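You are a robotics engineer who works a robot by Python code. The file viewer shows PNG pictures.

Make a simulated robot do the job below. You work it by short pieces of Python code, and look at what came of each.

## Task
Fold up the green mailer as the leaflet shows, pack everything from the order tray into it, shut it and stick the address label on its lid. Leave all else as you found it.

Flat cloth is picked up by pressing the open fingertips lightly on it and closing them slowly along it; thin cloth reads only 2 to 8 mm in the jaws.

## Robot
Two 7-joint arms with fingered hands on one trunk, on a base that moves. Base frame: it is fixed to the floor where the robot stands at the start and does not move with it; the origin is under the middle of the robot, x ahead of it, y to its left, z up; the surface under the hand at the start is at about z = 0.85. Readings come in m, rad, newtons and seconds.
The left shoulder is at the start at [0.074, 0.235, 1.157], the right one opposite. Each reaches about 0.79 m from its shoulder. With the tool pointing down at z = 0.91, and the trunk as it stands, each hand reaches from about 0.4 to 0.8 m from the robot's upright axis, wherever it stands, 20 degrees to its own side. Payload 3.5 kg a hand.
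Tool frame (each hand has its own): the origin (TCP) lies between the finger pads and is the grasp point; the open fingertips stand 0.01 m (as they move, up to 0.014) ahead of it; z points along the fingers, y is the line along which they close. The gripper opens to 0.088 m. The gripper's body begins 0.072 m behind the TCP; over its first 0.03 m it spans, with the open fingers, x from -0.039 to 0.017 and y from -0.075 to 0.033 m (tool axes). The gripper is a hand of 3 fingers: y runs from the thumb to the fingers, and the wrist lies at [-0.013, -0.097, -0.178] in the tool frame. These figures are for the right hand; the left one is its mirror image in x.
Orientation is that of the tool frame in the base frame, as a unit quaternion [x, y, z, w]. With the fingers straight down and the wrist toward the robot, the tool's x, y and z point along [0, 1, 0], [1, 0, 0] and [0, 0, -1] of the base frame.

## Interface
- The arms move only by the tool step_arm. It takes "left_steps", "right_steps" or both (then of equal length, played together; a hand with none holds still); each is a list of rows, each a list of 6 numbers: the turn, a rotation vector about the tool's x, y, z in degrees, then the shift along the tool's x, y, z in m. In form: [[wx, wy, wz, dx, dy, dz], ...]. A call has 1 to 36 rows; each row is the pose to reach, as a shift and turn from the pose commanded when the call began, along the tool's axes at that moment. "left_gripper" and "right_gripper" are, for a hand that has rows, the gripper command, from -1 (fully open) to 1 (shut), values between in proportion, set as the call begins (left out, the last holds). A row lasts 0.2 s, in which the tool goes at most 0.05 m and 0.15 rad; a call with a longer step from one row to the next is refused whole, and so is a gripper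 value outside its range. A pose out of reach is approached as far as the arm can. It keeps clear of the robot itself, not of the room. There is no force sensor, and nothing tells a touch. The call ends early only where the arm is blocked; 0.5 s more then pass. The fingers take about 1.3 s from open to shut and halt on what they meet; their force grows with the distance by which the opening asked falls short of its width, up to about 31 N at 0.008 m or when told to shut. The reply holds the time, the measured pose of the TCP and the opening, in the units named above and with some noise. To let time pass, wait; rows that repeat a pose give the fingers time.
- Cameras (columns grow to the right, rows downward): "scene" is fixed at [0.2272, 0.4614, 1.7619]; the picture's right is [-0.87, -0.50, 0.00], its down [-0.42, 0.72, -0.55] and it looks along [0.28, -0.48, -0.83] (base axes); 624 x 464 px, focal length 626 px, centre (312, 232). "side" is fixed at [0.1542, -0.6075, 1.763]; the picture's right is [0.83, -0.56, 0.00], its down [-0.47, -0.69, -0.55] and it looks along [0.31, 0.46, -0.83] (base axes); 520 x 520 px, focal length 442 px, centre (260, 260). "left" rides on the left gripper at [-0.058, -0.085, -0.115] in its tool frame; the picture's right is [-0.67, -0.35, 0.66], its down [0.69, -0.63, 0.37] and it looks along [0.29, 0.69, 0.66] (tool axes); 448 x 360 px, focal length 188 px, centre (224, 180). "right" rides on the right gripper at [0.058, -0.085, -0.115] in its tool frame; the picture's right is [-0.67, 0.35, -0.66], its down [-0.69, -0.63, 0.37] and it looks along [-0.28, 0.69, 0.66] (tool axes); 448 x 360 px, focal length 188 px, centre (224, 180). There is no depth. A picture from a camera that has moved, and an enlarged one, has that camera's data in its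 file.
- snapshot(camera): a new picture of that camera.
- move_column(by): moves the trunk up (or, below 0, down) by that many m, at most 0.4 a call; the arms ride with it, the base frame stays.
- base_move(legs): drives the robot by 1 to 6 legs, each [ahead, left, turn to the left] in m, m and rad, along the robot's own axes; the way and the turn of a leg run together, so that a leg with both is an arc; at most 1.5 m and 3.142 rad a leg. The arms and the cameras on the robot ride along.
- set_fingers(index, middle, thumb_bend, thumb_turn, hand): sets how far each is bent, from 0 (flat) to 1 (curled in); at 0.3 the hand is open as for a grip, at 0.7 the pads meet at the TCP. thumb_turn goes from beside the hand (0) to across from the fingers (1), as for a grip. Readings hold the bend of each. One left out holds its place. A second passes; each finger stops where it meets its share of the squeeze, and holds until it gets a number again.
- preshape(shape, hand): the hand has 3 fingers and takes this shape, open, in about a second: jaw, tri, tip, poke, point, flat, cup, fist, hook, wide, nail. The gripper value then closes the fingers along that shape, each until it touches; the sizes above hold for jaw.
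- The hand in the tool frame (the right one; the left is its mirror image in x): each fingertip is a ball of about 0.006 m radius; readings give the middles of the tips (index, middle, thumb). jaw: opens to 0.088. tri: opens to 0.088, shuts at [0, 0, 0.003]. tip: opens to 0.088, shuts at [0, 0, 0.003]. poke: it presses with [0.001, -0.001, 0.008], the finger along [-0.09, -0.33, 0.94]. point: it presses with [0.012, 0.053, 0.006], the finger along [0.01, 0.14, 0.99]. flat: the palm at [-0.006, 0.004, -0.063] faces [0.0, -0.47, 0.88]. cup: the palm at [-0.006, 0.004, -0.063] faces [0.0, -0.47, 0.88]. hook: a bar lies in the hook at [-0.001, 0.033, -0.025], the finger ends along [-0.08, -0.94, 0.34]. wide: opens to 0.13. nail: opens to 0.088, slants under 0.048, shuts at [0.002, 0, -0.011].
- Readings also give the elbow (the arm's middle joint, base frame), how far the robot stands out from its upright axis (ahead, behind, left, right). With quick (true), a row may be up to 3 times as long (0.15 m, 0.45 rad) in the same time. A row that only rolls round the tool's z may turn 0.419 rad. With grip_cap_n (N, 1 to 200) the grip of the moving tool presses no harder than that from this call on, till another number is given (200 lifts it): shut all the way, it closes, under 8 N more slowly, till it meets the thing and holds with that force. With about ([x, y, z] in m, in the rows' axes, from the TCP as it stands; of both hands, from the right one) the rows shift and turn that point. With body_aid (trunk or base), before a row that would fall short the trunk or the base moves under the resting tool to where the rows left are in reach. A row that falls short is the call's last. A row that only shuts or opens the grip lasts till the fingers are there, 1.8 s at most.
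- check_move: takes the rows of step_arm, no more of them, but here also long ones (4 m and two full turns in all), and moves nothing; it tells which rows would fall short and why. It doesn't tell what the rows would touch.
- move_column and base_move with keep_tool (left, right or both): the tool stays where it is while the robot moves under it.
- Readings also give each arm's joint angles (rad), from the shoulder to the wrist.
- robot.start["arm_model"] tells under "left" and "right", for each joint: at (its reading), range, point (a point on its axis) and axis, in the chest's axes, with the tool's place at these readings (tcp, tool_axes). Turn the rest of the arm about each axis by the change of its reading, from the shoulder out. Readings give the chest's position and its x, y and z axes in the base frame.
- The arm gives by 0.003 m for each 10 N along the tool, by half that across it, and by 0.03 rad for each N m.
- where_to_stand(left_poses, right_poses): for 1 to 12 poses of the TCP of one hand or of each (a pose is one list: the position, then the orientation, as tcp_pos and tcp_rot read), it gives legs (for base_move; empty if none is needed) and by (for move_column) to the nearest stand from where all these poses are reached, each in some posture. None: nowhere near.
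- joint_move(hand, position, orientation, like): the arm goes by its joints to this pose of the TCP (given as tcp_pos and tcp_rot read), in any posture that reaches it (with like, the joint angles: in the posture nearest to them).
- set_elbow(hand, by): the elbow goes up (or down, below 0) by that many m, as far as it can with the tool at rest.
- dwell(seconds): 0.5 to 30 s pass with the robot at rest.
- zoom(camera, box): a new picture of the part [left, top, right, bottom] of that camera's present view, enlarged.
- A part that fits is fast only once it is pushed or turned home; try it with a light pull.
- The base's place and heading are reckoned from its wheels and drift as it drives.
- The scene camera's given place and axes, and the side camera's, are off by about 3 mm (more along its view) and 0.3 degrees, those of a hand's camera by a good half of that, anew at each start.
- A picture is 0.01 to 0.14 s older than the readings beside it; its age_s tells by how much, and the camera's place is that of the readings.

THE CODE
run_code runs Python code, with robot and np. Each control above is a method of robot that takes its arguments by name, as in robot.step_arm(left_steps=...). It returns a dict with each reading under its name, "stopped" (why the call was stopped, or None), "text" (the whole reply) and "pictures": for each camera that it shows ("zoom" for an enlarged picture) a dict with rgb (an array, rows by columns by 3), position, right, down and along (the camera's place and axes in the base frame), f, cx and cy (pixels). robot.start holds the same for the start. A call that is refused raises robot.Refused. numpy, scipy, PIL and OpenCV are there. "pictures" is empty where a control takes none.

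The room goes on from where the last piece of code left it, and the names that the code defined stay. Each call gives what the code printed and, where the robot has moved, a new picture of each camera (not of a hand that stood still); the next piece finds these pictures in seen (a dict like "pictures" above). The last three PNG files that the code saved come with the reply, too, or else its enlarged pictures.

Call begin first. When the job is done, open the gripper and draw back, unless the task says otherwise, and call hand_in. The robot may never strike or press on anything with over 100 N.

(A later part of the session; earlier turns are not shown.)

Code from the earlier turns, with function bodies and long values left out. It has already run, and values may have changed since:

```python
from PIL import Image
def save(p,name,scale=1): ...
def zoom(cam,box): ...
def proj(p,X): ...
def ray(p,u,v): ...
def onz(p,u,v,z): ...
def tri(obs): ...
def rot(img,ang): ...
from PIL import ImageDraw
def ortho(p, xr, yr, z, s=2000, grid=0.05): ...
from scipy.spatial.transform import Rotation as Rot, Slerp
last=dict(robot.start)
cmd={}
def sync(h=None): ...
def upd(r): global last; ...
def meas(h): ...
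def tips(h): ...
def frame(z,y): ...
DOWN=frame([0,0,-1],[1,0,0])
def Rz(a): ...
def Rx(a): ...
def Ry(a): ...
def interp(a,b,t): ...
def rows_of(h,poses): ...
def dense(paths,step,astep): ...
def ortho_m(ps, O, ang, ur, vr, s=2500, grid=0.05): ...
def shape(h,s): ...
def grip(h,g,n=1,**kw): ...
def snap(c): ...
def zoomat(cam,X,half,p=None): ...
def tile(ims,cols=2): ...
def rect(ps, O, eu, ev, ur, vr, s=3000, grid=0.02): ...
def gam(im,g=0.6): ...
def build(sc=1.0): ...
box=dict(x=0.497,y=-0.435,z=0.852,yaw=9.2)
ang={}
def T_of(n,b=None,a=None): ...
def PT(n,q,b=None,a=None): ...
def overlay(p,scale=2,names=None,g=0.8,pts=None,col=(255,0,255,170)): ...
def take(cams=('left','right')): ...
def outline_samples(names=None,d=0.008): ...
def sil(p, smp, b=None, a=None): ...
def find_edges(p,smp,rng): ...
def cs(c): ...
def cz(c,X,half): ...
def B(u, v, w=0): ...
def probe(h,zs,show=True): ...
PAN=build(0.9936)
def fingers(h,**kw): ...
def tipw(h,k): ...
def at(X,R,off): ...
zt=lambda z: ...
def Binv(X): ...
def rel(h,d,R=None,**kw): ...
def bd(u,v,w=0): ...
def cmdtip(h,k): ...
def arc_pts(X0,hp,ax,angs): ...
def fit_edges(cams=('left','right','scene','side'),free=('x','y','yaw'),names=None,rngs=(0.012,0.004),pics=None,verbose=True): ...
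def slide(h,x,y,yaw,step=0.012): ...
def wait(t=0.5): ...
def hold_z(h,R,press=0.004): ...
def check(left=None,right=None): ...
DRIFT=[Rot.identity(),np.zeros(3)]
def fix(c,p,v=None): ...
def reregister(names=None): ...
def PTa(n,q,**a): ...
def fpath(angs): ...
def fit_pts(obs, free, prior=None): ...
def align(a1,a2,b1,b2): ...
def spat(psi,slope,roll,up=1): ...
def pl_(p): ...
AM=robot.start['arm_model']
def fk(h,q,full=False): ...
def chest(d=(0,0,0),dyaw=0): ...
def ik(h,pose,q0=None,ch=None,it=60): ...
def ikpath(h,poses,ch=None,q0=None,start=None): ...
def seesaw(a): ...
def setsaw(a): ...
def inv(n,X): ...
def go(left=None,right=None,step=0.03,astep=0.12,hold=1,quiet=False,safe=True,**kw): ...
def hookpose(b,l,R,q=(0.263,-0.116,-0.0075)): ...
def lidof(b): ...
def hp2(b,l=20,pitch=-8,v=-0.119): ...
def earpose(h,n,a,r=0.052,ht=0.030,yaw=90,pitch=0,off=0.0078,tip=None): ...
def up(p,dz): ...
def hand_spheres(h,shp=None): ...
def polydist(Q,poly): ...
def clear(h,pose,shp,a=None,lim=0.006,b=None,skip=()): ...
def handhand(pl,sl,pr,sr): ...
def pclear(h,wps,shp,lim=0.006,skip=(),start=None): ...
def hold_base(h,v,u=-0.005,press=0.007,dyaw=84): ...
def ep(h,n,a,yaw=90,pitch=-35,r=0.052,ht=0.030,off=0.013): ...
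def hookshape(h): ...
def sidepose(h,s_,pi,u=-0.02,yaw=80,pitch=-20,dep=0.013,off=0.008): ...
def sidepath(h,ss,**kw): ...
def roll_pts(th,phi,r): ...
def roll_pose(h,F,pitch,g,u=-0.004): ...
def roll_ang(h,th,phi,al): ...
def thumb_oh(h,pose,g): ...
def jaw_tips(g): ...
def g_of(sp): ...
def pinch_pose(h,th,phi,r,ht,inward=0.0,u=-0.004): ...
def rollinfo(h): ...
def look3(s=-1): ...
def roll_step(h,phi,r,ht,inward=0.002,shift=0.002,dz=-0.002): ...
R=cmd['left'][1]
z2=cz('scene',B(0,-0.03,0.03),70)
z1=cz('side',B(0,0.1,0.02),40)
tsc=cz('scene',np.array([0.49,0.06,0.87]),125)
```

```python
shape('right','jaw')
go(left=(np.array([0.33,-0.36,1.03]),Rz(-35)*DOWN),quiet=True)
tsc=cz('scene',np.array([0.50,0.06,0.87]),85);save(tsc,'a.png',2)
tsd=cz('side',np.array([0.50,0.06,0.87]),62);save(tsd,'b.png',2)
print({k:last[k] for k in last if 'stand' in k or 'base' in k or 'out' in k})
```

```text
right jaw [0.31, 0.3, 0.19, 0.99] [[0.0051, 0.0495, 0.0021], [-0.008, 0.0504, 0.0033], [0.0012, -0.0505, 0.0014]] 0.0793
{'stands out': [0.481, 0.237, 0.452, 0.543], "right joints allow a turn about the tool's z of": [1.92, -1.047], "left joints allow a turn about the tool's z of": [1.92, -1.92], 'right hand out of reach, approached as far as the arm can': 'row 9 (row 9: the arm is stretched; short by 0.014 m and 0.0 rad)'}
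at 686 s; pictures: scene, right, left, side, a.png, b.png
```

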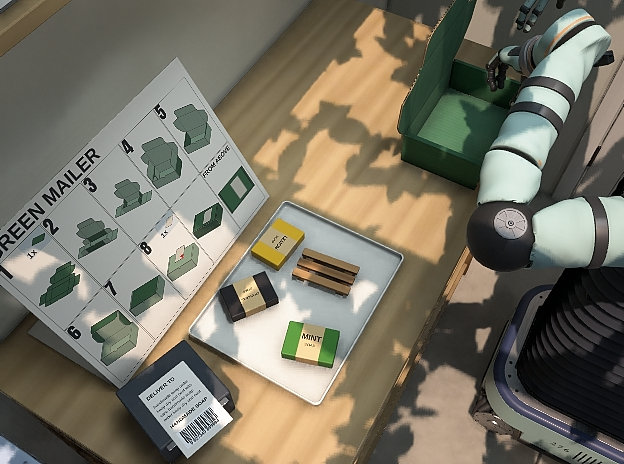

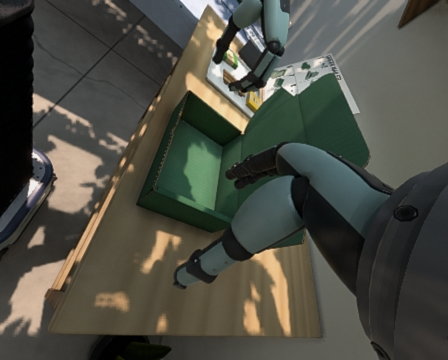

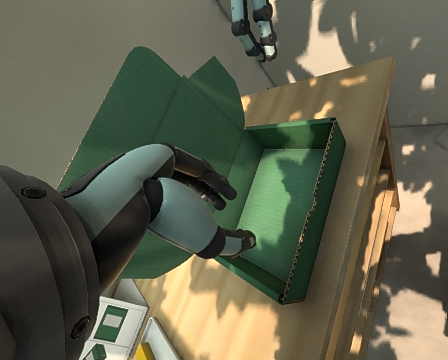

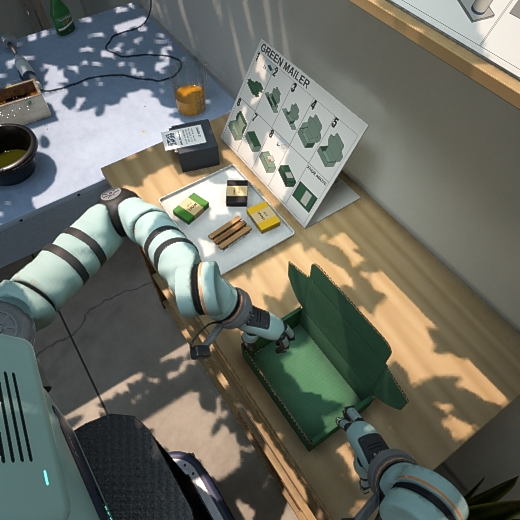

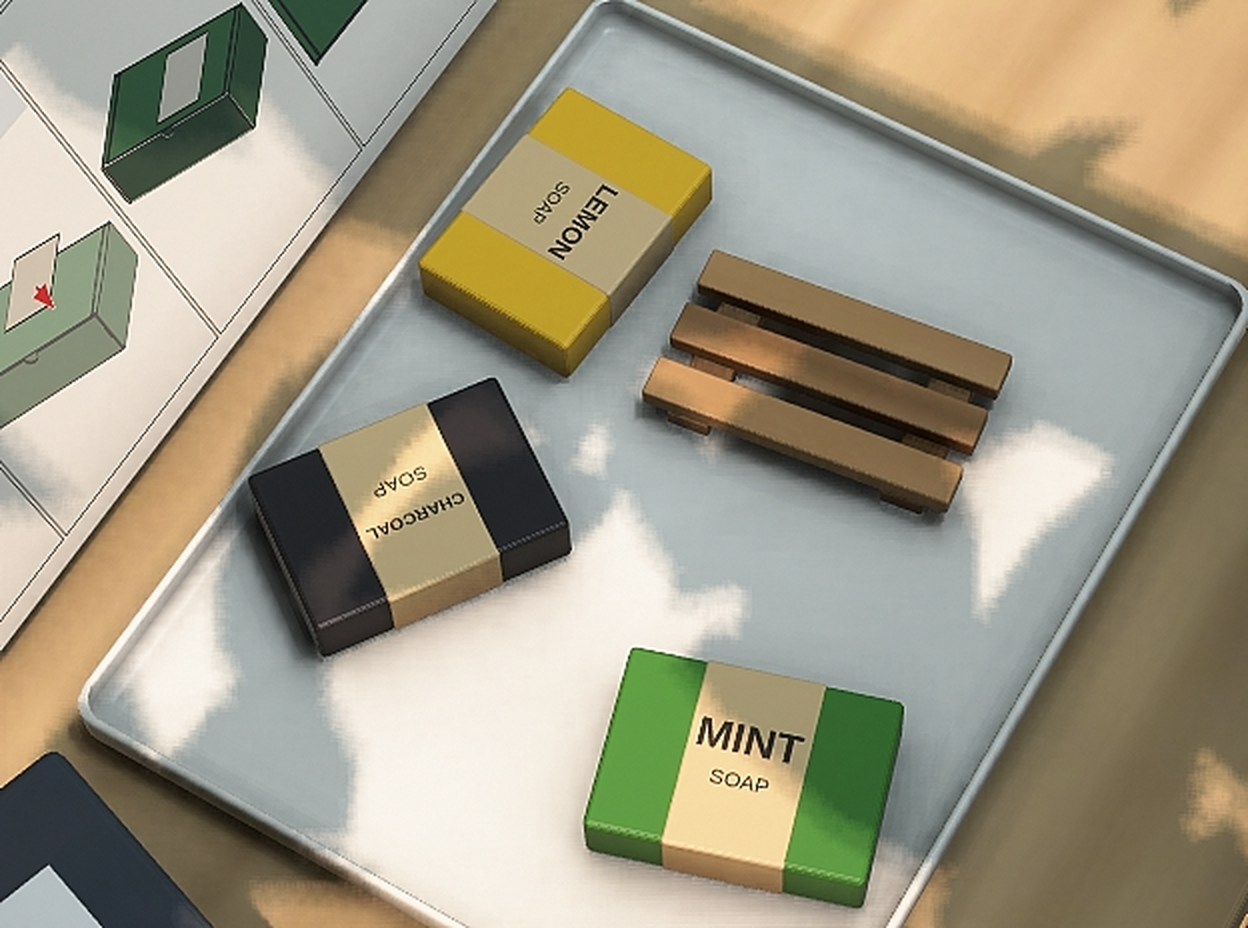

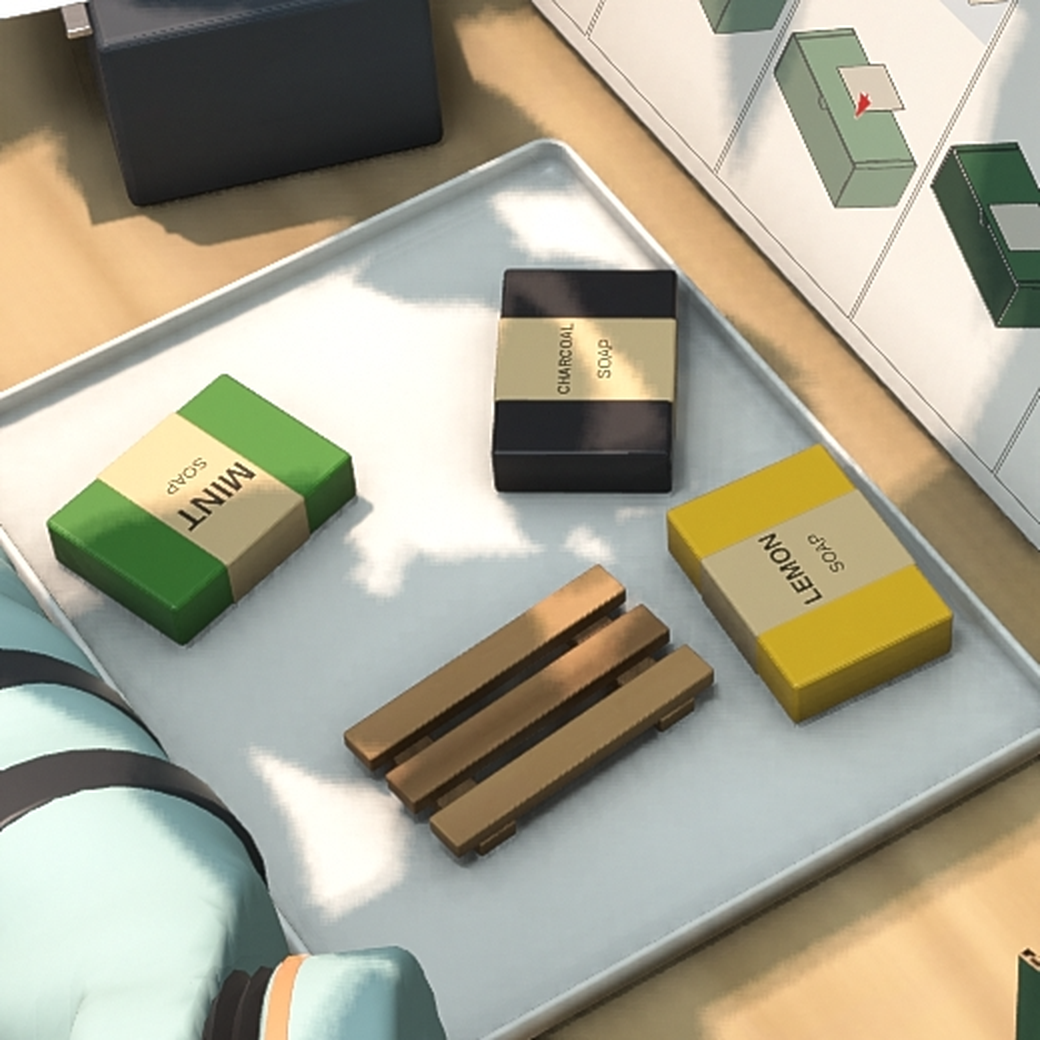

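```python
def T2(a,b): 
    X,e=tri([(tsc,a[0]/2,a[1]/2),(tsd,b[0]/2,b[1]/2)]);return X,np.abs(e).max()
C={'lemon':[((569,87),(952,613)),((712,167),(797,686)),((568,347),(666,511)),((419,264),(821,444))],
 'char':[((495,377),(673,454)),((570,520),(492,452)),((318,626),(504,269)),((247,477),(677,270))],
 'mint':[((632,647),(354,455)),((905,702),(177,610)),((864,881),(46,519)),((584,825),(223,373))],
 'dish':[((716,249),(714,669)),((1013,355),(457,846)),((948,502),(343,735)),((641,388),(600,563))]}
IT={}
for n,c in C.items():
    P=np.array([T2(*k)[0] for k in c]);e=[T2(*k)[1] for k in c]
    e1=(P[1]-P[0]+P[2]-P[3])/2;e2=(P[3]-P[0]+P[2]-P[1])/2
    if np.linalg.norm(e1)<np.linalg.norm(e2): e1,e2=e2,e1
    a1=np.degrees(np.arctan2(e1[1],e1[0]))%180;a2=(np.degrees(np.arctan2(e2[1],e2[0]))+90)%180
    IT[n]=dict(c=P.mean(0),L=np.linalg.norm(e1),W=np.linalg.norm(e2),yaw=a1)
    print(n,P.mean(0),'L %.4f W %.4f yaw %.1f %.1f'%(IT[n]['L'],IT[n]['W'],a1,a2),'z',P[:,2],np.round(e,1))
print('lemon bottom',T2((567,378),(668,548)),'char bottom',T2((571,553),(495,491)),'mint bottom',T2((862,908),(53,555)))
print('tray far-left corner rim',T2((84,706),(552,141)))
print(last['text'][:1800] if 'text' in last else last.keys())
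```

```text
lemon [ 0.5615 -0.0055  0.8739] L 0.0790 W 0.0555 yaw 86.3 86.6 z [0.8742 0.8739 0.8746 0.873 ] [0.1 0.4 0.2 0.1]
char [0.5497 0.1029 0.8741] L 0.0793 W 0.0559 yaw 55.6 56.6 z [0.8733 0.8754 0.8747 0.873 ] [0.8 0.2 0.8 0.2]
mint [0.4215 0.1254 0.8737] L 0.0797 W 0.0558 yaw 17.4 17.3 z [0.8731 0.8736 0.875  0.873 ] [0.3 0.5 0.2 0.2]
dish [0.4646 0.0006 0.8683] L 0.0992 W 0.0546 yaw 7.1 6.7 z [0.8686 0.8683 0.8679 0.8685] [0.3 0.  0.4 0.4]
lemon bottom (array([0.5368, 0.0362, 0.8558]), np.float64(0.2)) char bottom (array([0.5041, 0.0867, 0.8557]), np.float64(0.2)) mint bottom (array([0.3749, 0.1409, 0.8571]), np.float64(0.0))
tray far-left corner rim (array([0.5976, 0.2017, 0.8635]), np.float64(0.2))
time: 683.4
left_tcp_pos: [0.3297, -0.3591, 1.0291]
left_tcp_rot: [0.888, 0.46, 0.001, 0.0]
left_grip_width: 0.0285
left_shape: jaw
left_bend: [0.56, 0.56, 0.57, 1.0]
left_fingertips: [[-0.0049, 0.021, 0.004], [0.0089, 0.0216, 0.003], [0.0006, -0.0216, 0.0034]]
left_joint angles: [1.351, 0.866, -0.855, 2.218, 1.651, -1.777, 1.471]
left_elbow: [0.2306, -0.0188, 1.1257]
right_tcp_pos: [0.341, -0.5767, 1.0322]
right_tcp_rot: [0.174, 0.985, -0.001, 0.001]
right_grip_width: 0.0808
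right_shape: jaw
right_bend: [0.31, 0.3, 0.36, 0.97]
right_fingertips: [[0.0047, 0.0487, 0.0018], [-0.008, 0.0504, 0.0033], [0.0003, -0.0501, 0.0003]]
right_joint angles: [0.915, 1.07, -0.337, 2.068, 2.15, -1.74, 0.356]
right_elbow: [0.1603, -0.8691, 1.0771]
left joints allow a turn about the tool's z of: [1.92, -1.92]
trunk travel left (down, up): [-0.226, 0.228]
robot x, y, heading: [-0.0978, -0.4068, 0.011]
stands out: [0.481, 0.237, 0.452, 0.543]
chest position: [-0.0842, -0.4084, 1.1499]
chest axes: [[0.9899, 0.0139, -0.1409], [-0.014, 0.9999, 0.0004], [0.1409, 0.0015, 0.99]]
at 686 s; pictures: none, as the robot has not moved
```

```python
save(ortho(tsc,(0.50,0.64),(-0.10,0.22),0.8635,s=3500,grid=0.01),'a.png')
save(ortho(tsd,(0.50,0.64),(-0.10,0.22),0.8635,s=3500,grid=0.01),'b.png')
TILT=Rot.from_rotvec([0,np.radians(12),0])
print((Rz(-90)*DOWN*TILT).apply([0,0,1]))
def pick_pose(n,z):
    it=IT[n];return (np.array([it['c'][0],it['c'][1],z]),Rz(it['yaw']-90)*DOWN*TILT)
def place_pose(u,v,z): 
    p=B(u,v,0);p[2]=z;return (p,Rz(box['yaw']-90)*DOWN*TILT)
PS=[pick_pose(n,0.867) for n in IT]+[place_pose(0.01,-0.04,0.867),place_pose(0.01,0.04,0.867),place_pose(0.0,-0.04,0.98),pick_pose('char',0.98)]
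r=robot.where_to_stand(left_poses=[pl_(p) for p in PS]);print(r['text'][:400])
for P in PS[4:6]: print(clear('left',P,0.07,lim=0.012,skip=('base',)))
```

```text
[ 0.2079  0.     -0.9781]
legs: [[0.15, 0.0, 0.0]]
by: 0.0
thumbtip-table:9 indextip-table:8 middletip-table:10
thumbtip-table:9 indextip-table:8 middletip-table:10
at 688 s; pictures: scene, side, a.png, b.png
```

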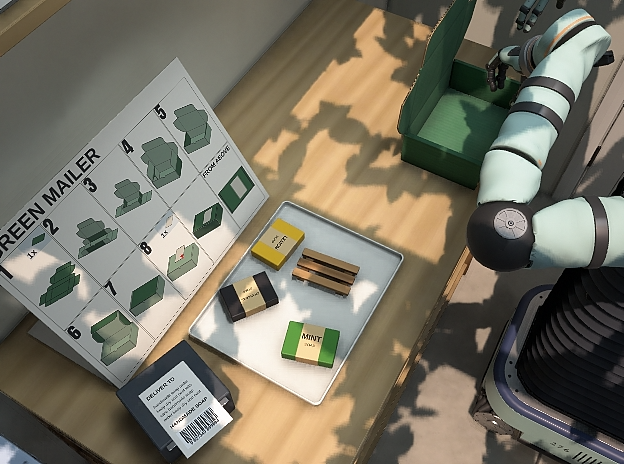

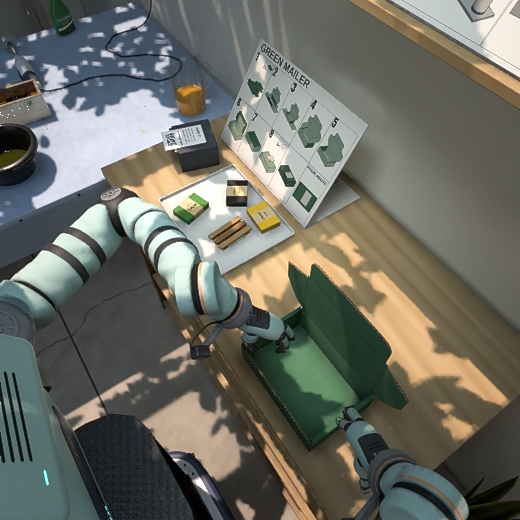

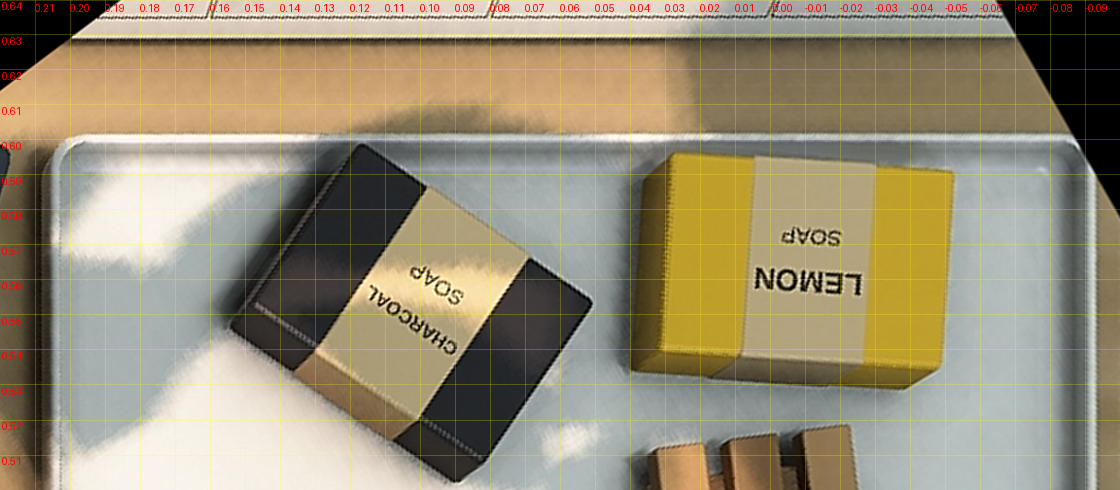

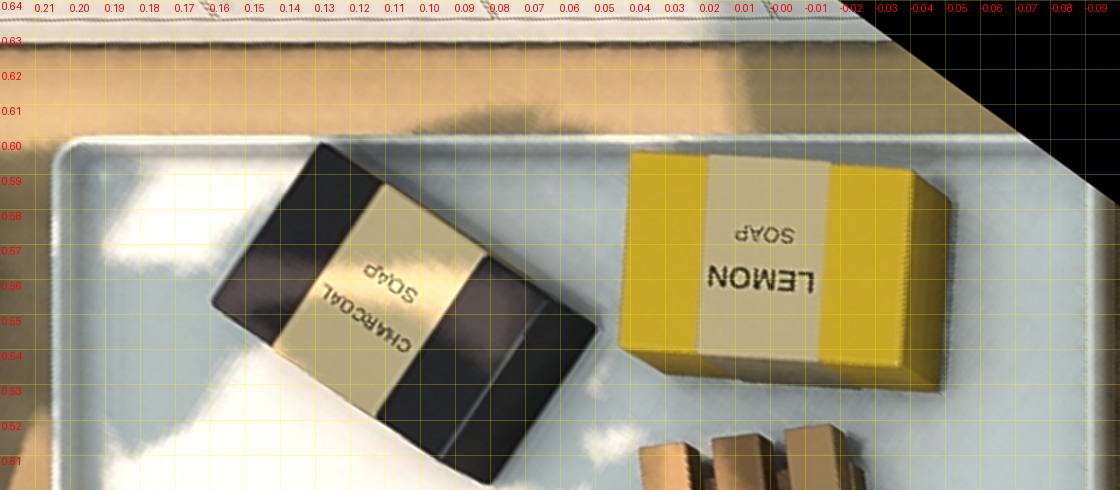

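```python
import io,contextlib
PK={'dish':pick_pose('dish',0.8665),'mint':pick_pose('mint',0.867),'char':pick_pose('char',0.867),
    'lemon':(np.array([*IT['lemon']['c'][:2],0.867]),Rz(IT['lemon']['yaw']-180)*DOWN)}
PLc={'dish':place_pose(0.008,0.042,0.8665),'mint':place_pose(0.008,-0.042,0.867),'char':place_pose(0.008,-0.042,0.888),
    'lemon':(np.array([*B(0.002,0.042)[:2],0.882]),Rz(box['yaw'])*DOWN)}
def upp(P,dz,dx=0): return (P[0]+np.array([dx,0,dz]),P[1])
for d in ((0.06,0.16,0),(0.08,0.20,0),(0.09,0.12,0)):
    ch=chest(d);print('---',d)
    q=None
    for n in PK:
        with contextlib.redirect_stdout(io.StringIO()):
            o=ikpath('left',[upp(PK[n],0.12),PK[n],upp(PK[n],0.12),upp(PLc[n],0.11,-0.02),PLc[n],upp(PLc[n],0.11,-0.02)],ch,q,start=cmd['left'] if q is None else cur)
        q=o[-1][0];cur=upp(PLc[n],0.11,-0.02)
        print(n,[round(e,3) for _,e,_ in o],'pick q',np.round(o[1][0],2),'place q',np.round(o[4][0],2))
print(AM['left']['range'])
```

```text
--- (0.06, 0.16, 0)
dish [np.float64(0.0), np.float64(0.0), np.float64(0.0), np.float64(0.0), np.float64(0.0), np.float64(0.0)] pick q [ 0.66  0.97 -0.44  1.69  1.91 -1.42 -0.62] place q [ 1.13  0.3  -1.    1.62  1.34 -1.3   0.07]
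mint [np.float64(0.0), np.float64(0.0), np.float64(0.0), np.float64(0.0), np.float64(0.0), np.float64(0.0)] pick q [ 0.35  1.24 -0.25  1.71  2.07 -1.27 -0.8 ] place q [ 1.28  0.07 -1.09  1.32  1.32 -1.19  0.07]
char [np.float64(0.0), np.float64(0.0), np.float64(0.0), np.float64(0.0), np.float64(0.0), np.float64(0.0)] pick q [ 0.8   1.09 -0.63  1.5   1.45 -1.05  0.06] place q [ 1.32  0.08 -1.07  1.35  1.35 -1.23  0.1 ]
lemon [np.float64(0.0), np.float64(0.0), np.float64(0.0), np.float64(0.0), np.float64(0.0), np.float64(0.0)] pick q [ 1.2   0.66 -0.68  0.69  2.27 -1.83 -0.95] place q [ 1.57  0.19 -1.45  1.64  1.37 -1.91  2.42]
--- (0.08, 0.2, 0)
dish [np.float64(0.0), np.float64(0.0), np.float64(0.0), np.float64(0.0), np.float64(0.0), np.float64(0.0)] pick q [ 0.66  0.96 -0.5   1.82  1.82 -1.36 -0.49] place q [ 1.18  0.2  -1.07  1.57  1.29 -1.28  0.16]
mint [np.float64(0.0), np.float64(0.0), np.float64(0.0), np.float64(0.0), np.float64(0.0), np.float64(0.0)] pick q [ 0.33  1.28 -0.3   1.88  1.97 -1.16 -0.68] place q [ 1.34 -0.04 -1.12  1.23  1.29 -1.15  0.11]
char [np.float64(0.0), np.float64(0.0), np.float64(0.0), np.float64(0.0), np.float64(0.0), np.float64(0.0)] pick q [ 0.8   1.11 -0.69  1.66  1.35 -1.07  0.26] place q [ 1.37 -0.03 -1.1   1.26  1.32 -1.2   0.15]
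lemon [np.float64(0.0), np.float64(0.0), np.float64(0.0), np.float64(0.0), np.float64(0.0), np.float64(0.0)] pick q [ 1.12  0.69 -0.68  0.96  2.21 -1.75 -0.8 ] place q [ 1.62  0.06 -1.46  1.53  1.41 -1.91  2.47]
--- (0.09, 0.12, 0)
dish [np.float64(0.0), np.float64(0.0), np.float64(0.0), np.float64(0.0), np.float64(0.0), np.float64(0.0)] pick q [ 0.52  1.06 -0.34  1.76  1.99 -1.42 -0.69] place q [ 1.05  0.42 -1.01  1.84  1.33 -1.35  0.15]
mint [np.float64(0.0), np.float64(0.0), np.float64(0.0), np.float64(0.0), np.float64(0.0), np.float64(0.0)] pick q [ 0.18  1.32 -0.14  1.71  2.19 -1.25 -0.94] place q [ 1.22  0.22 -1.13  1.6   1.28 -1.24  0.21]
char [np.float64(0.0), np.float64(0.0), np.float64(0.0), np.float64(0.0), np.float64(0.0), np.float64(0.0)] pick q [ 0.7   1.23 -0.62  1.56  1.54 -0.97 -0.03] place q [ 1.26  0.23 -1.11  1.62  1.33 -1.28  0.25]
lemon [np.float64(0.0), np.float64(0.0), np.float64(0.0), np.float64(0.0), np.float64(0.0), np.float64(0.0)] pick q [ 1.09  0.82 -0.69  0.91  2.35 -1.82 -0.92] place q [ 1.57  0.31 -1.5   1.87  1.41 -1.98  2.58]
[[-1.15192, 2.96706], [-0.40143, 2.56563], [-2.56563, 2.56563], [0.03491, 2.51327], [-2.86234, 2.86234], [-2.86234, 2.86234], [-3.00197, 3.00197]]
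at 688 s; pictures: none, as the robot has not moved
```

```python
go(left=(np.array([0.30,-0.27,1.04]),Rz(-70)*DOWN),right=(np.array([0.22,-0.76,1.04]),Rz(40)*DOWN),quiet=True)
D0=[DRIFT[0],DRIFT[1].copy()]
r=upd(robot.base_move(legs=[[0.082,0.18,0]]));print(r['text'].split('time')[0],r['stopped']);wait(1);sync()
print(last['robot x, y, heading'],cmd['left'][0],cmd['right'][0])
go(left=(np.array([0.36,-0.19,1.02]),Rz(-70)*DOWN),right=(np.array([0.30,-0.66,1.02]),Rz(60)*DOWN),quiet=True)
BOXN=['base','front','back','lid','tuck','dL','dR','sL','sR']
reregister(BOXN);print(DRIFT[1]-D0[1],np.degrees((DRIFT[0]*D0[0].inv()).as_rotvec()))
save(tile([overlay(cs('left'),1.6),overlay(cs('right'),1.6)]),'c.png')
```

```text
None
[-0.0219, -0.2297, 0.018] [ 0.3784 -0.0876  1.0383] [ 0.2985 -0.5759  1.0389]
{'x': 0.393, 'y': -0.4053, 'z': 0.8515, 'yaw': 0.2973, 'pitch': 0.0} {'front': 88.8, 'back': 89.5, 'lid': 3.5, 'feR': 90, 'beR': 90, 'feL': 90, 'beL': 90, 'sL': 90, 'pL': 90, 'iL': 90, 'sR': 90, 'pR': 90, 'iR': 90} med 0.55 [34, 58]
{'x': 0.3972, 'y': -0.3968, 'z': 0.8515, 'yaw': -1.1243, 'pitch': 0.0} {'front': 88.8, 'back': 89.5, 'lid': 3.5, 'feR': 90, 'beR': 90, 'feL': 90, 'beL': 90, 'sL': 90, 'pL': 90, 'iL': 90, 'sR': 90, 'pR': 90, 'iR': 90} med 0.01 [6, 4]
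[0.0144 0.0183 0.    ] [ 0.      0.     -1.4216]
at 703 s; pictures: scene, right, left, side, c.png
```

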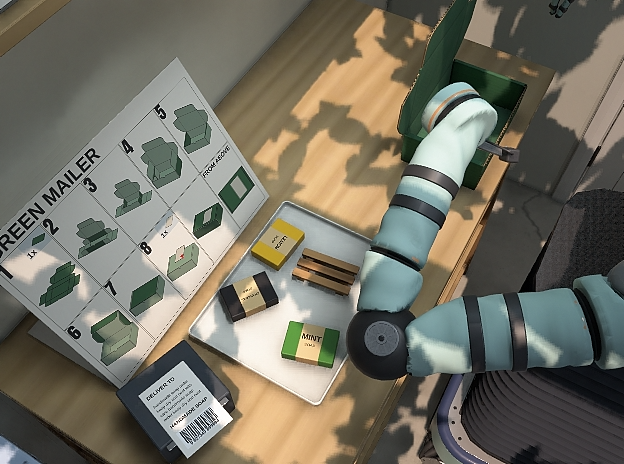

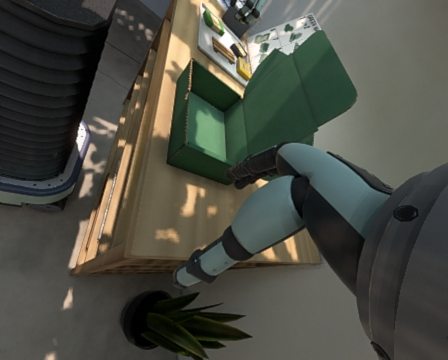

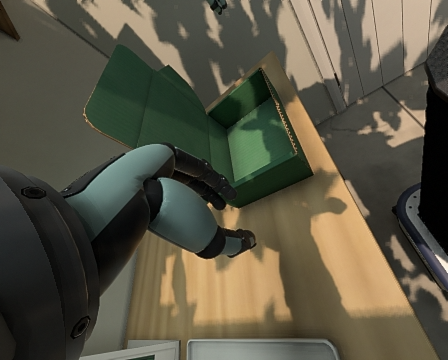

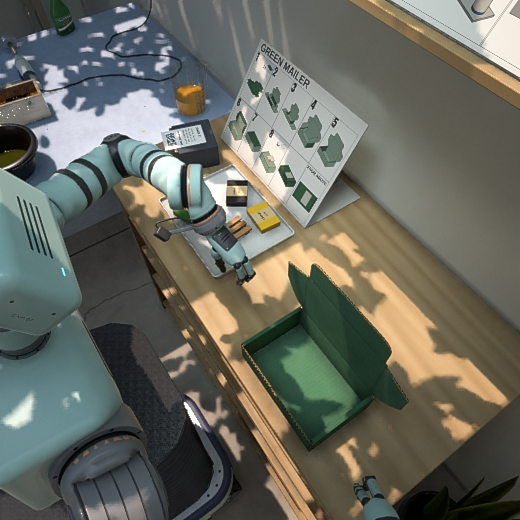

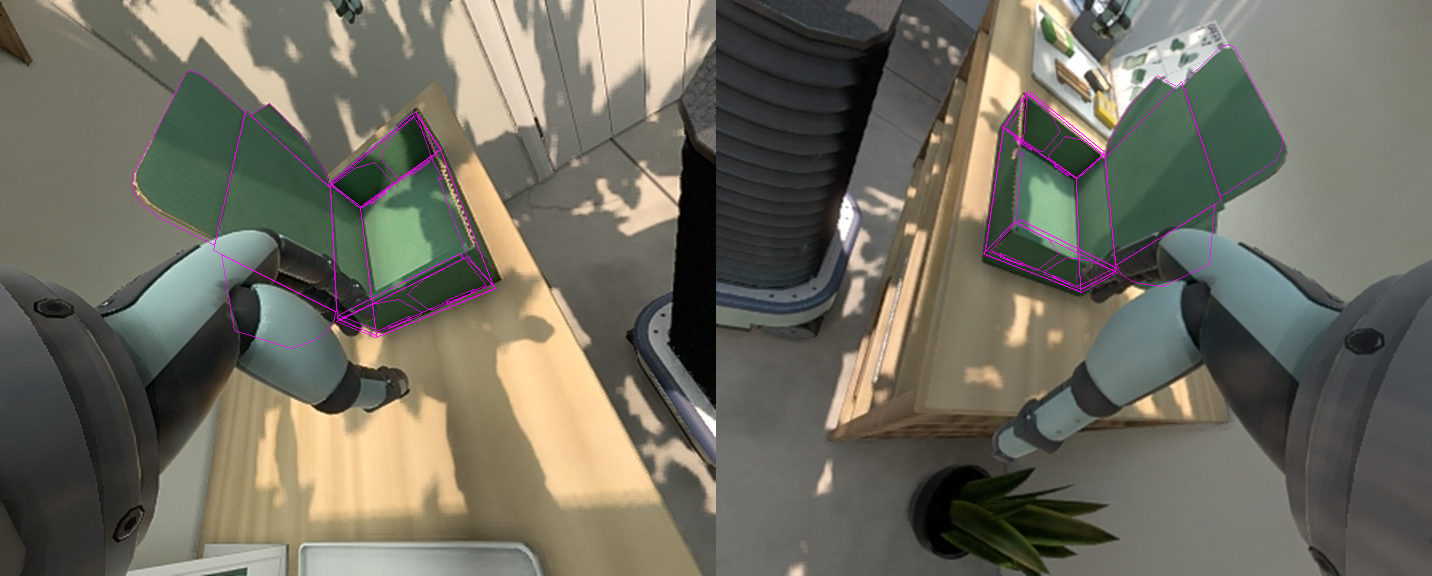

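```python
DRIFT[0]=D0[0];DRIFT[1]=D0[1].copy()
box.update(x=0.393,y=-0.4053,yaw=0.2973)
zl=cz('left',B(0,0,0.04),75);zr=cz('right',B(0,0,0.04),75)
save(overlay(zl,2.5),'a.png');save(overlay(zr,2.5),'b.png')
```

```text
at 706 s; pictures: a.png, b.png
```

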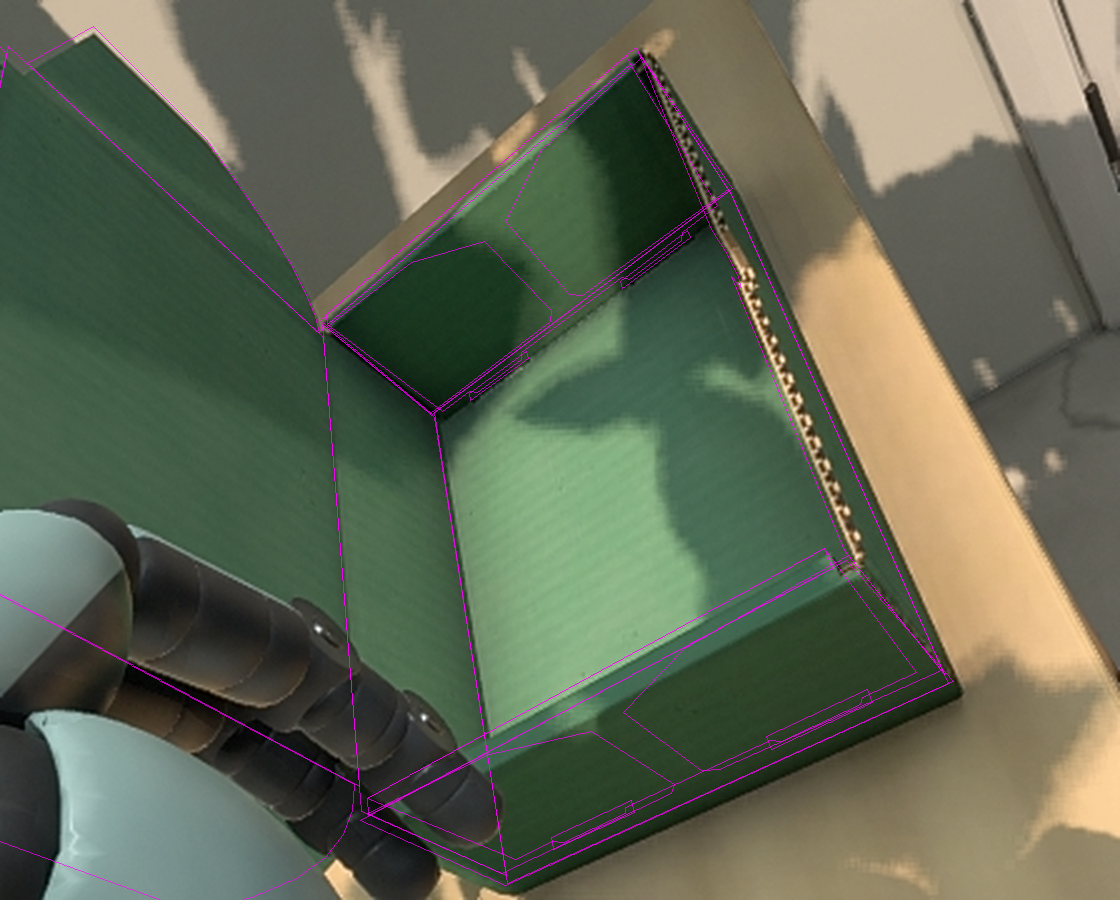

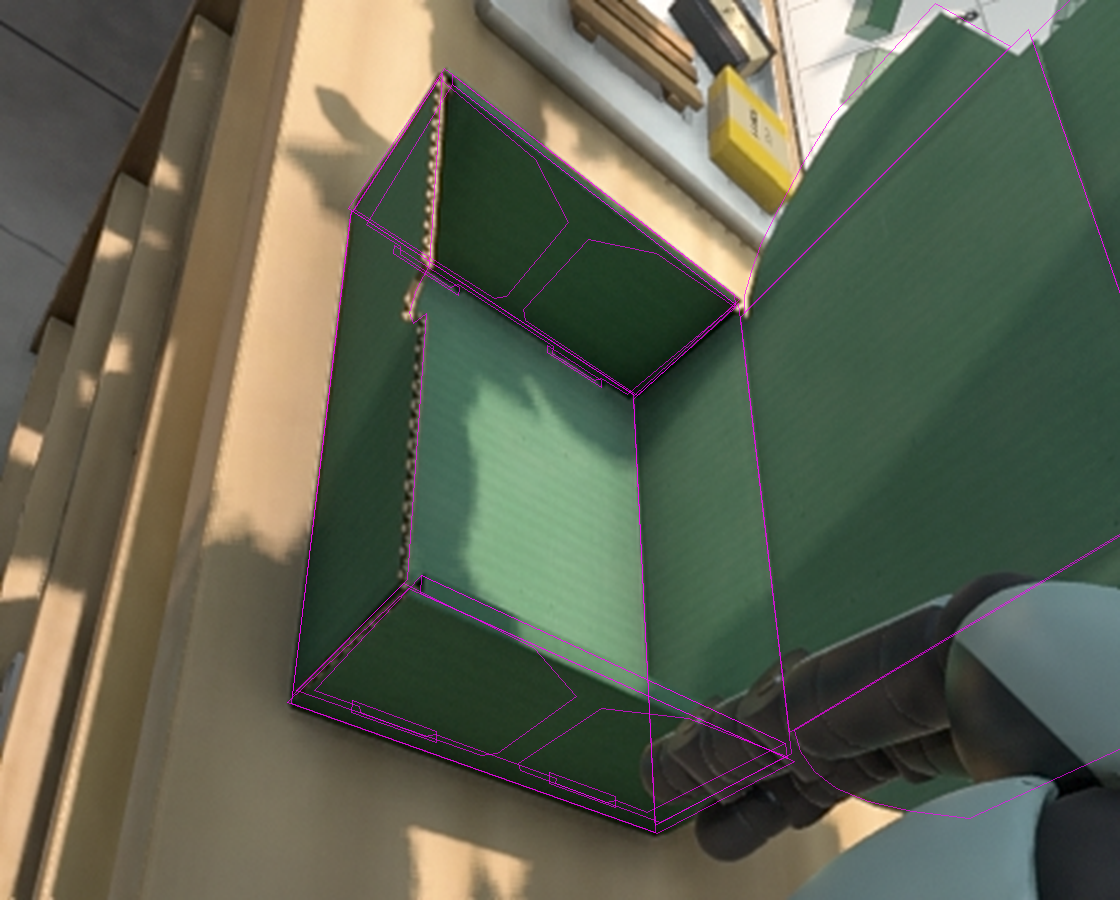

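```python
DRIFT[1]=DRIFT[1]+np.array([0,0.0015,0]);box['y']+=0.0015
for n in IT: IT[n]['c']=IT[n]['c']+np.array([0,0.0015,0]); IT[n]['H']=IT[n]['c'][2]-0.853
def item_pts(n,it=None):
    it=it or IT[n];R=Rz(it['yaw'])
    top=np.array([it['c']+R.apply([a*it['L']/2,b*it['W']/2,0]) for a,b in ((1,1),(-1,1),(-1,-1),(1,-1))]);return top,top-[0,0,it['H']]
def draw_items(p,scale=2.5,names=None,g=0.8):
    im=Image.fromarray(gam(p['rgb'],g));im=im.resize((int(im.width*scale),int(im.height*scale)),Image.LANCZOS);d=ImageDraw.Draw(im,'RGBA')
    for n in names or IT:
        t,b=item_pts(n)
        if ((t-p['position'])@p['along']).min()<0.01: continue
        T=proj(p,t)*scale;Bt=proj(p,b)*scale
        d.line([tuple(x) for x in T]+[tuple(T[0])],fill=(255,0,255,220))
        for i in range(4): d.line([tuple(T[i]),tuple(Bt[i])],fill=(0,255,255,160))
    return np.array(im)
PK['dish']=pick_pose('dish',0.8675)
go(left=[upp(PK['dish'],0.12),upp(PK['dish'],0.045)],left_gripper=-0.72)
wait(0.5)
save(draw_items(cs('left')),'a.png')
```

```text
left at [0.4651 0.0028 0.9118] err mm [ 0.5  0.7 -0.7] ang 0.2 w 0.0738
at 713 s; pictures: scene, left, side, a.png
```

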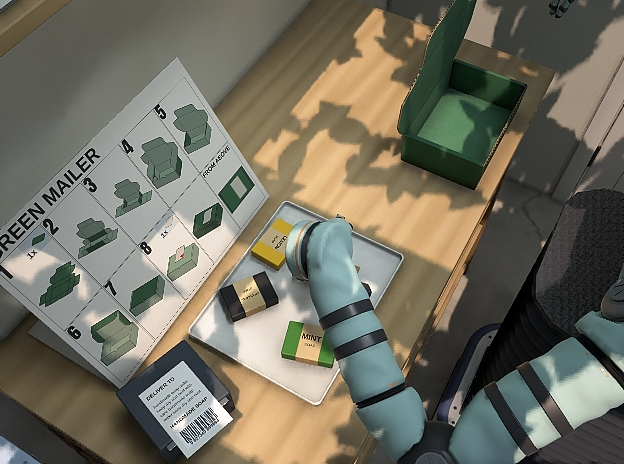

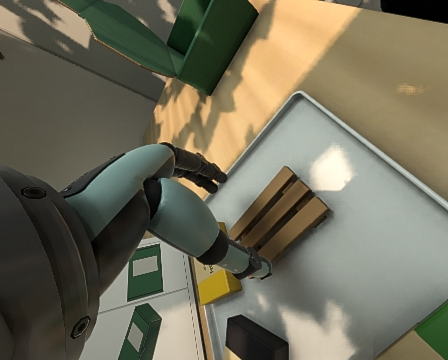

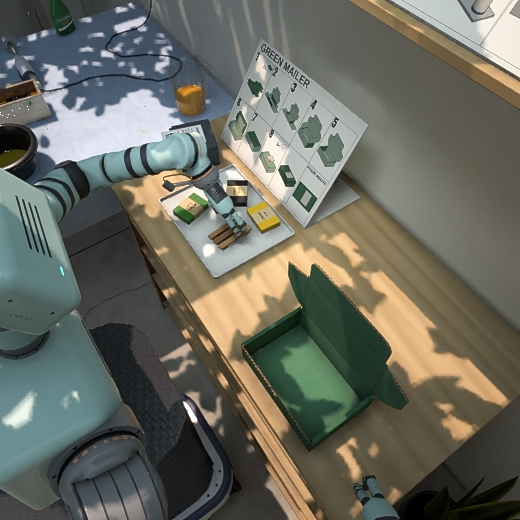

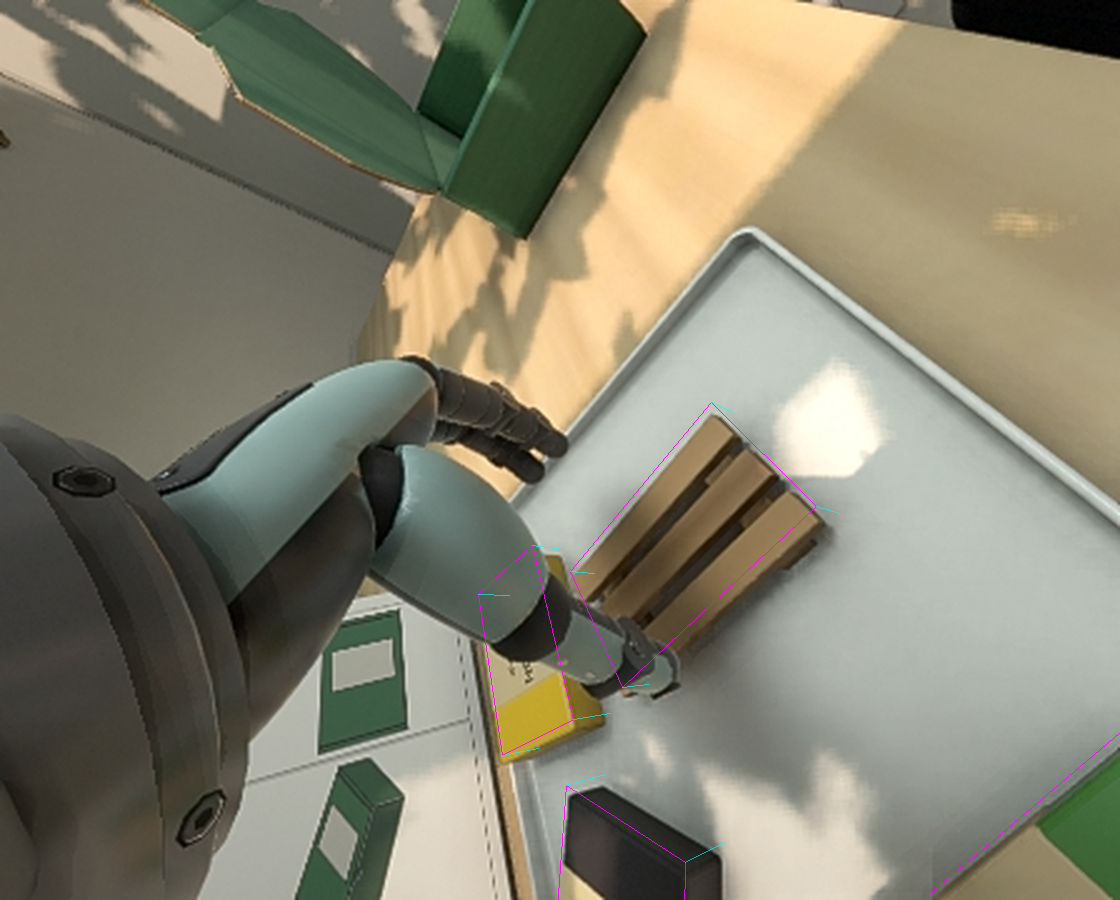

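```python
l=cs('left')
for n,uv in (('dish',(713,414)),('dish',(822,519)),('lemon',(503,766)),('lemon',(573,728)),('char',(569,796)),('char',(684,871)),('mint',(1041,826))):
    X=onz(l,uv[0]/2.5,uv[1]/2.5,IT[n]['c'][2]);t,_=item_pts(n);k=np.linalg.norm(t-X,axis=1).argmin();print(n,X,np.round((X-t[k])*1000,1))
```

```text
dish [ 0.4208 -0.0268  0.8683] [2.  4.4 0. ]
dish [0.413  0.0267 0.8683] [1.  3.7 0. ]
lemon [0.5927 0.0374 0.8739] [1.  3.8 0. ]
lemon [0.538  0.0397 0.8739] [1.7 2.5 0. ]
char [0.5506 0.0594 0.8741] [0.3 3.5 0. ]
char [0.5059 0.0892 0.8741] [1.8 1.7 0. ]
mint [0.4145 0.0978 0.8737] [22.7  9.5  0. ]
at 715 s; pictures: none, as the robot has not moved
```

```python
for n in IT: IT[n]['c']=IT[n]['c']+np.array([0.0013,0.0032,0])
DRIFT[1]=DRIFT[1]+np.array([0.0005,0.002,0]);box['y']+=0.0015
PK['dish']=pick_pose('dish',0.8668)
go(left=[upp(PK['dish'],0.025),PK['dish']],step=0.012)
print(tips('left'))
grip('left',1,grip_cap_n=20);wait(0.5);print(last['left_grip_width'],tips('left'))
go(left=upp(PK['dish'],0.03),step=0.008)
save(draw_items(cs('left')),'a.png')
```

```text
left at [0.4651 0.0056 0.8656] err mm [-0.8  0.3 -1.2] ang 0.2 w 0.0738
[[ 0.4665 -0.0384  0.8608]
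 [ 0.4796 -0.0367  0.8646]
 [ 0.4599  0.0494  0.8628]]
left grip 1 [0.48, 0.47, 0.45, 0.99] [[-0.0051, 0.03, 0.0031], [0.0091, 0.0308, 0.0025], [0.0, -0.035, 0.0024]] 0.0515
0.0472 [[ 0.4644 -0.0255  0.861 ]
 [ 0.4782 -0.024   0.8653]
 [ 0.4611  0.037   0.8634]]
left at [0.4668 0.0053 0.8997] err mm [0.9 0.  2.9] ang 0.2 w 0.0463
at 724 s; pictures: scene, left, side, a.png
```

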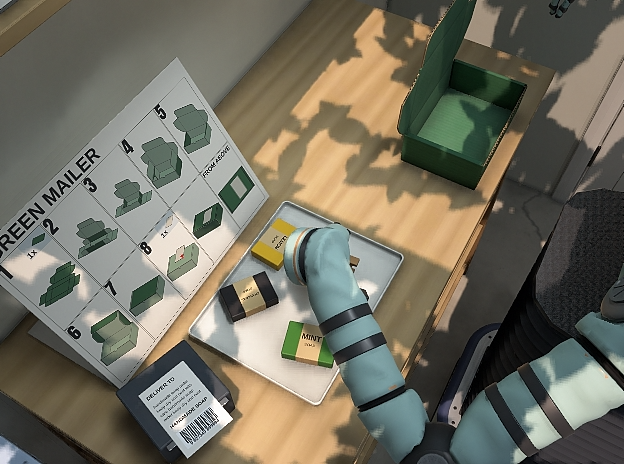

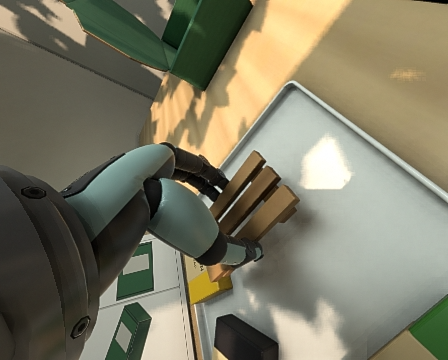

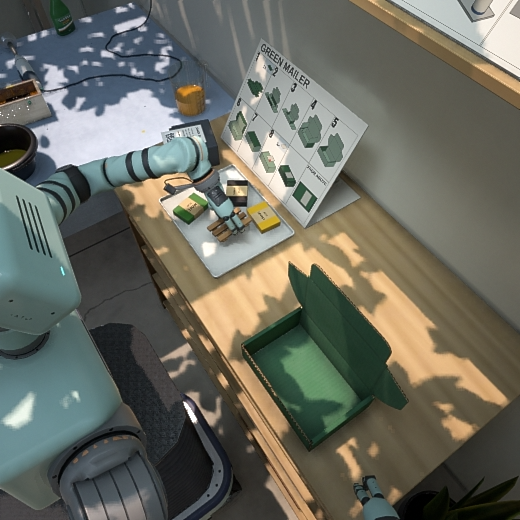

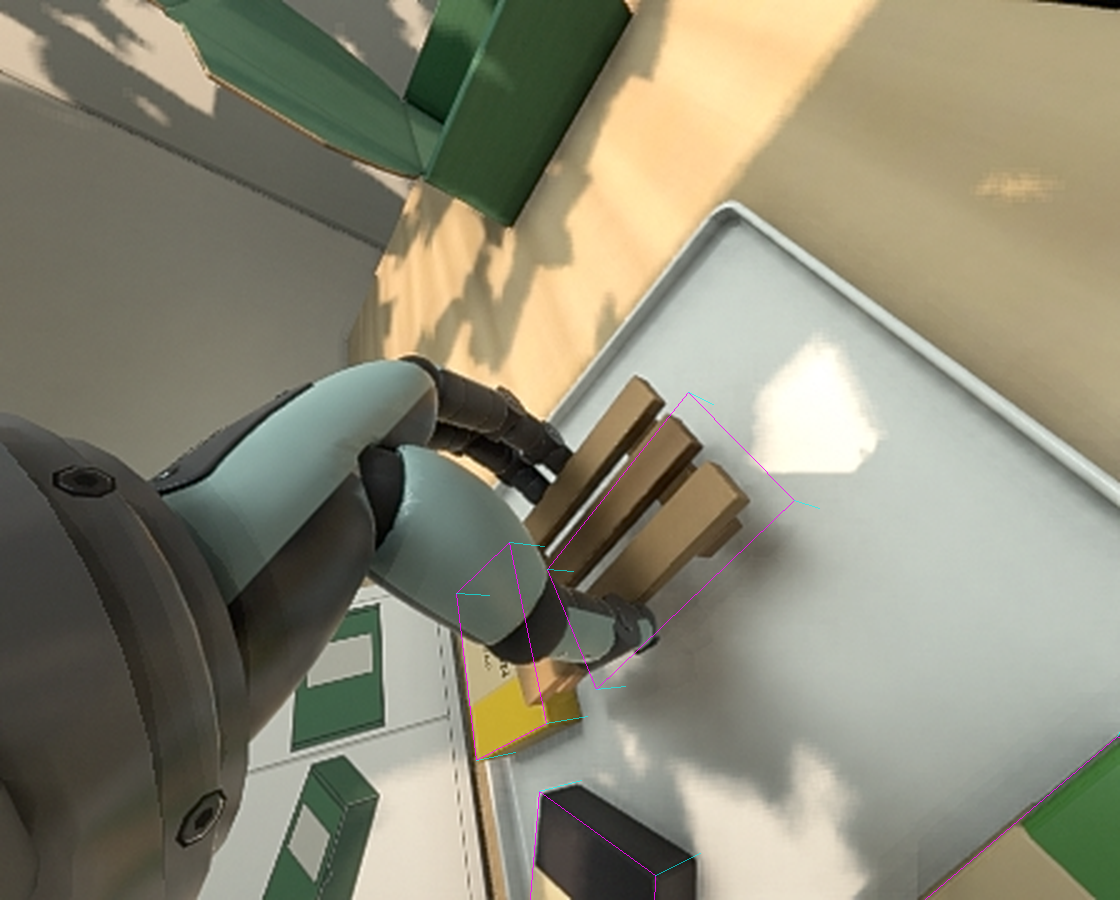

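```python
def held_set(n,P): 
    it=IT[n];HELD.update(n=n,c=P[1].inv().apply(it['c']-P[0]),R=P[1].inv()*Rz(it['yaw']))
HELD={}
held_set('dish',(np.array([0.4651,0.0056,0.8656]),PK['dish'][1]))
def held_pts(P=None):
    P=P or meas('left');it=IT[HELD['n']];c=P[0]+P[1].apply(HELD['c']);R=P[1]*HELD['R']
    t=np.array([c+R.apply([a*it['L']/2,b*it['W']/2,0]) for a,b in ((1,1),(-1,1),(-1,-1),(1,-1))]);return t,t-R.apply([0,0,it['H']])
def draw_held(p,scale=2.5,g=0.8):
    im=Image.fromarray(gam(p['rgb'],g));im=im.resize((int(im.width*scale),int(im.height*scale)),Image.LANCZOS);d=ImageDraw.Draw(im,'RGBA')
    t,b=held_pts();T=proj(p,t)*scale;Bt=proj(p,b)*scale
    d.line([tuple(x) for x in T]+[tuple(T[0])],fill=(255,0,255,220))
    for i in range(4): d.line([tuple(T[i]),tuple(Bt[i])],fill=(0,255,255,160))
    return np.array(im)
X=meas('left')[0]
save(draw_held(cz('left',X,90),2),'a.png');save(draw_held(cz('side',X,35),1.6),'b.png')
```

```text
at 727 s; pictures: a.png, b.png
```

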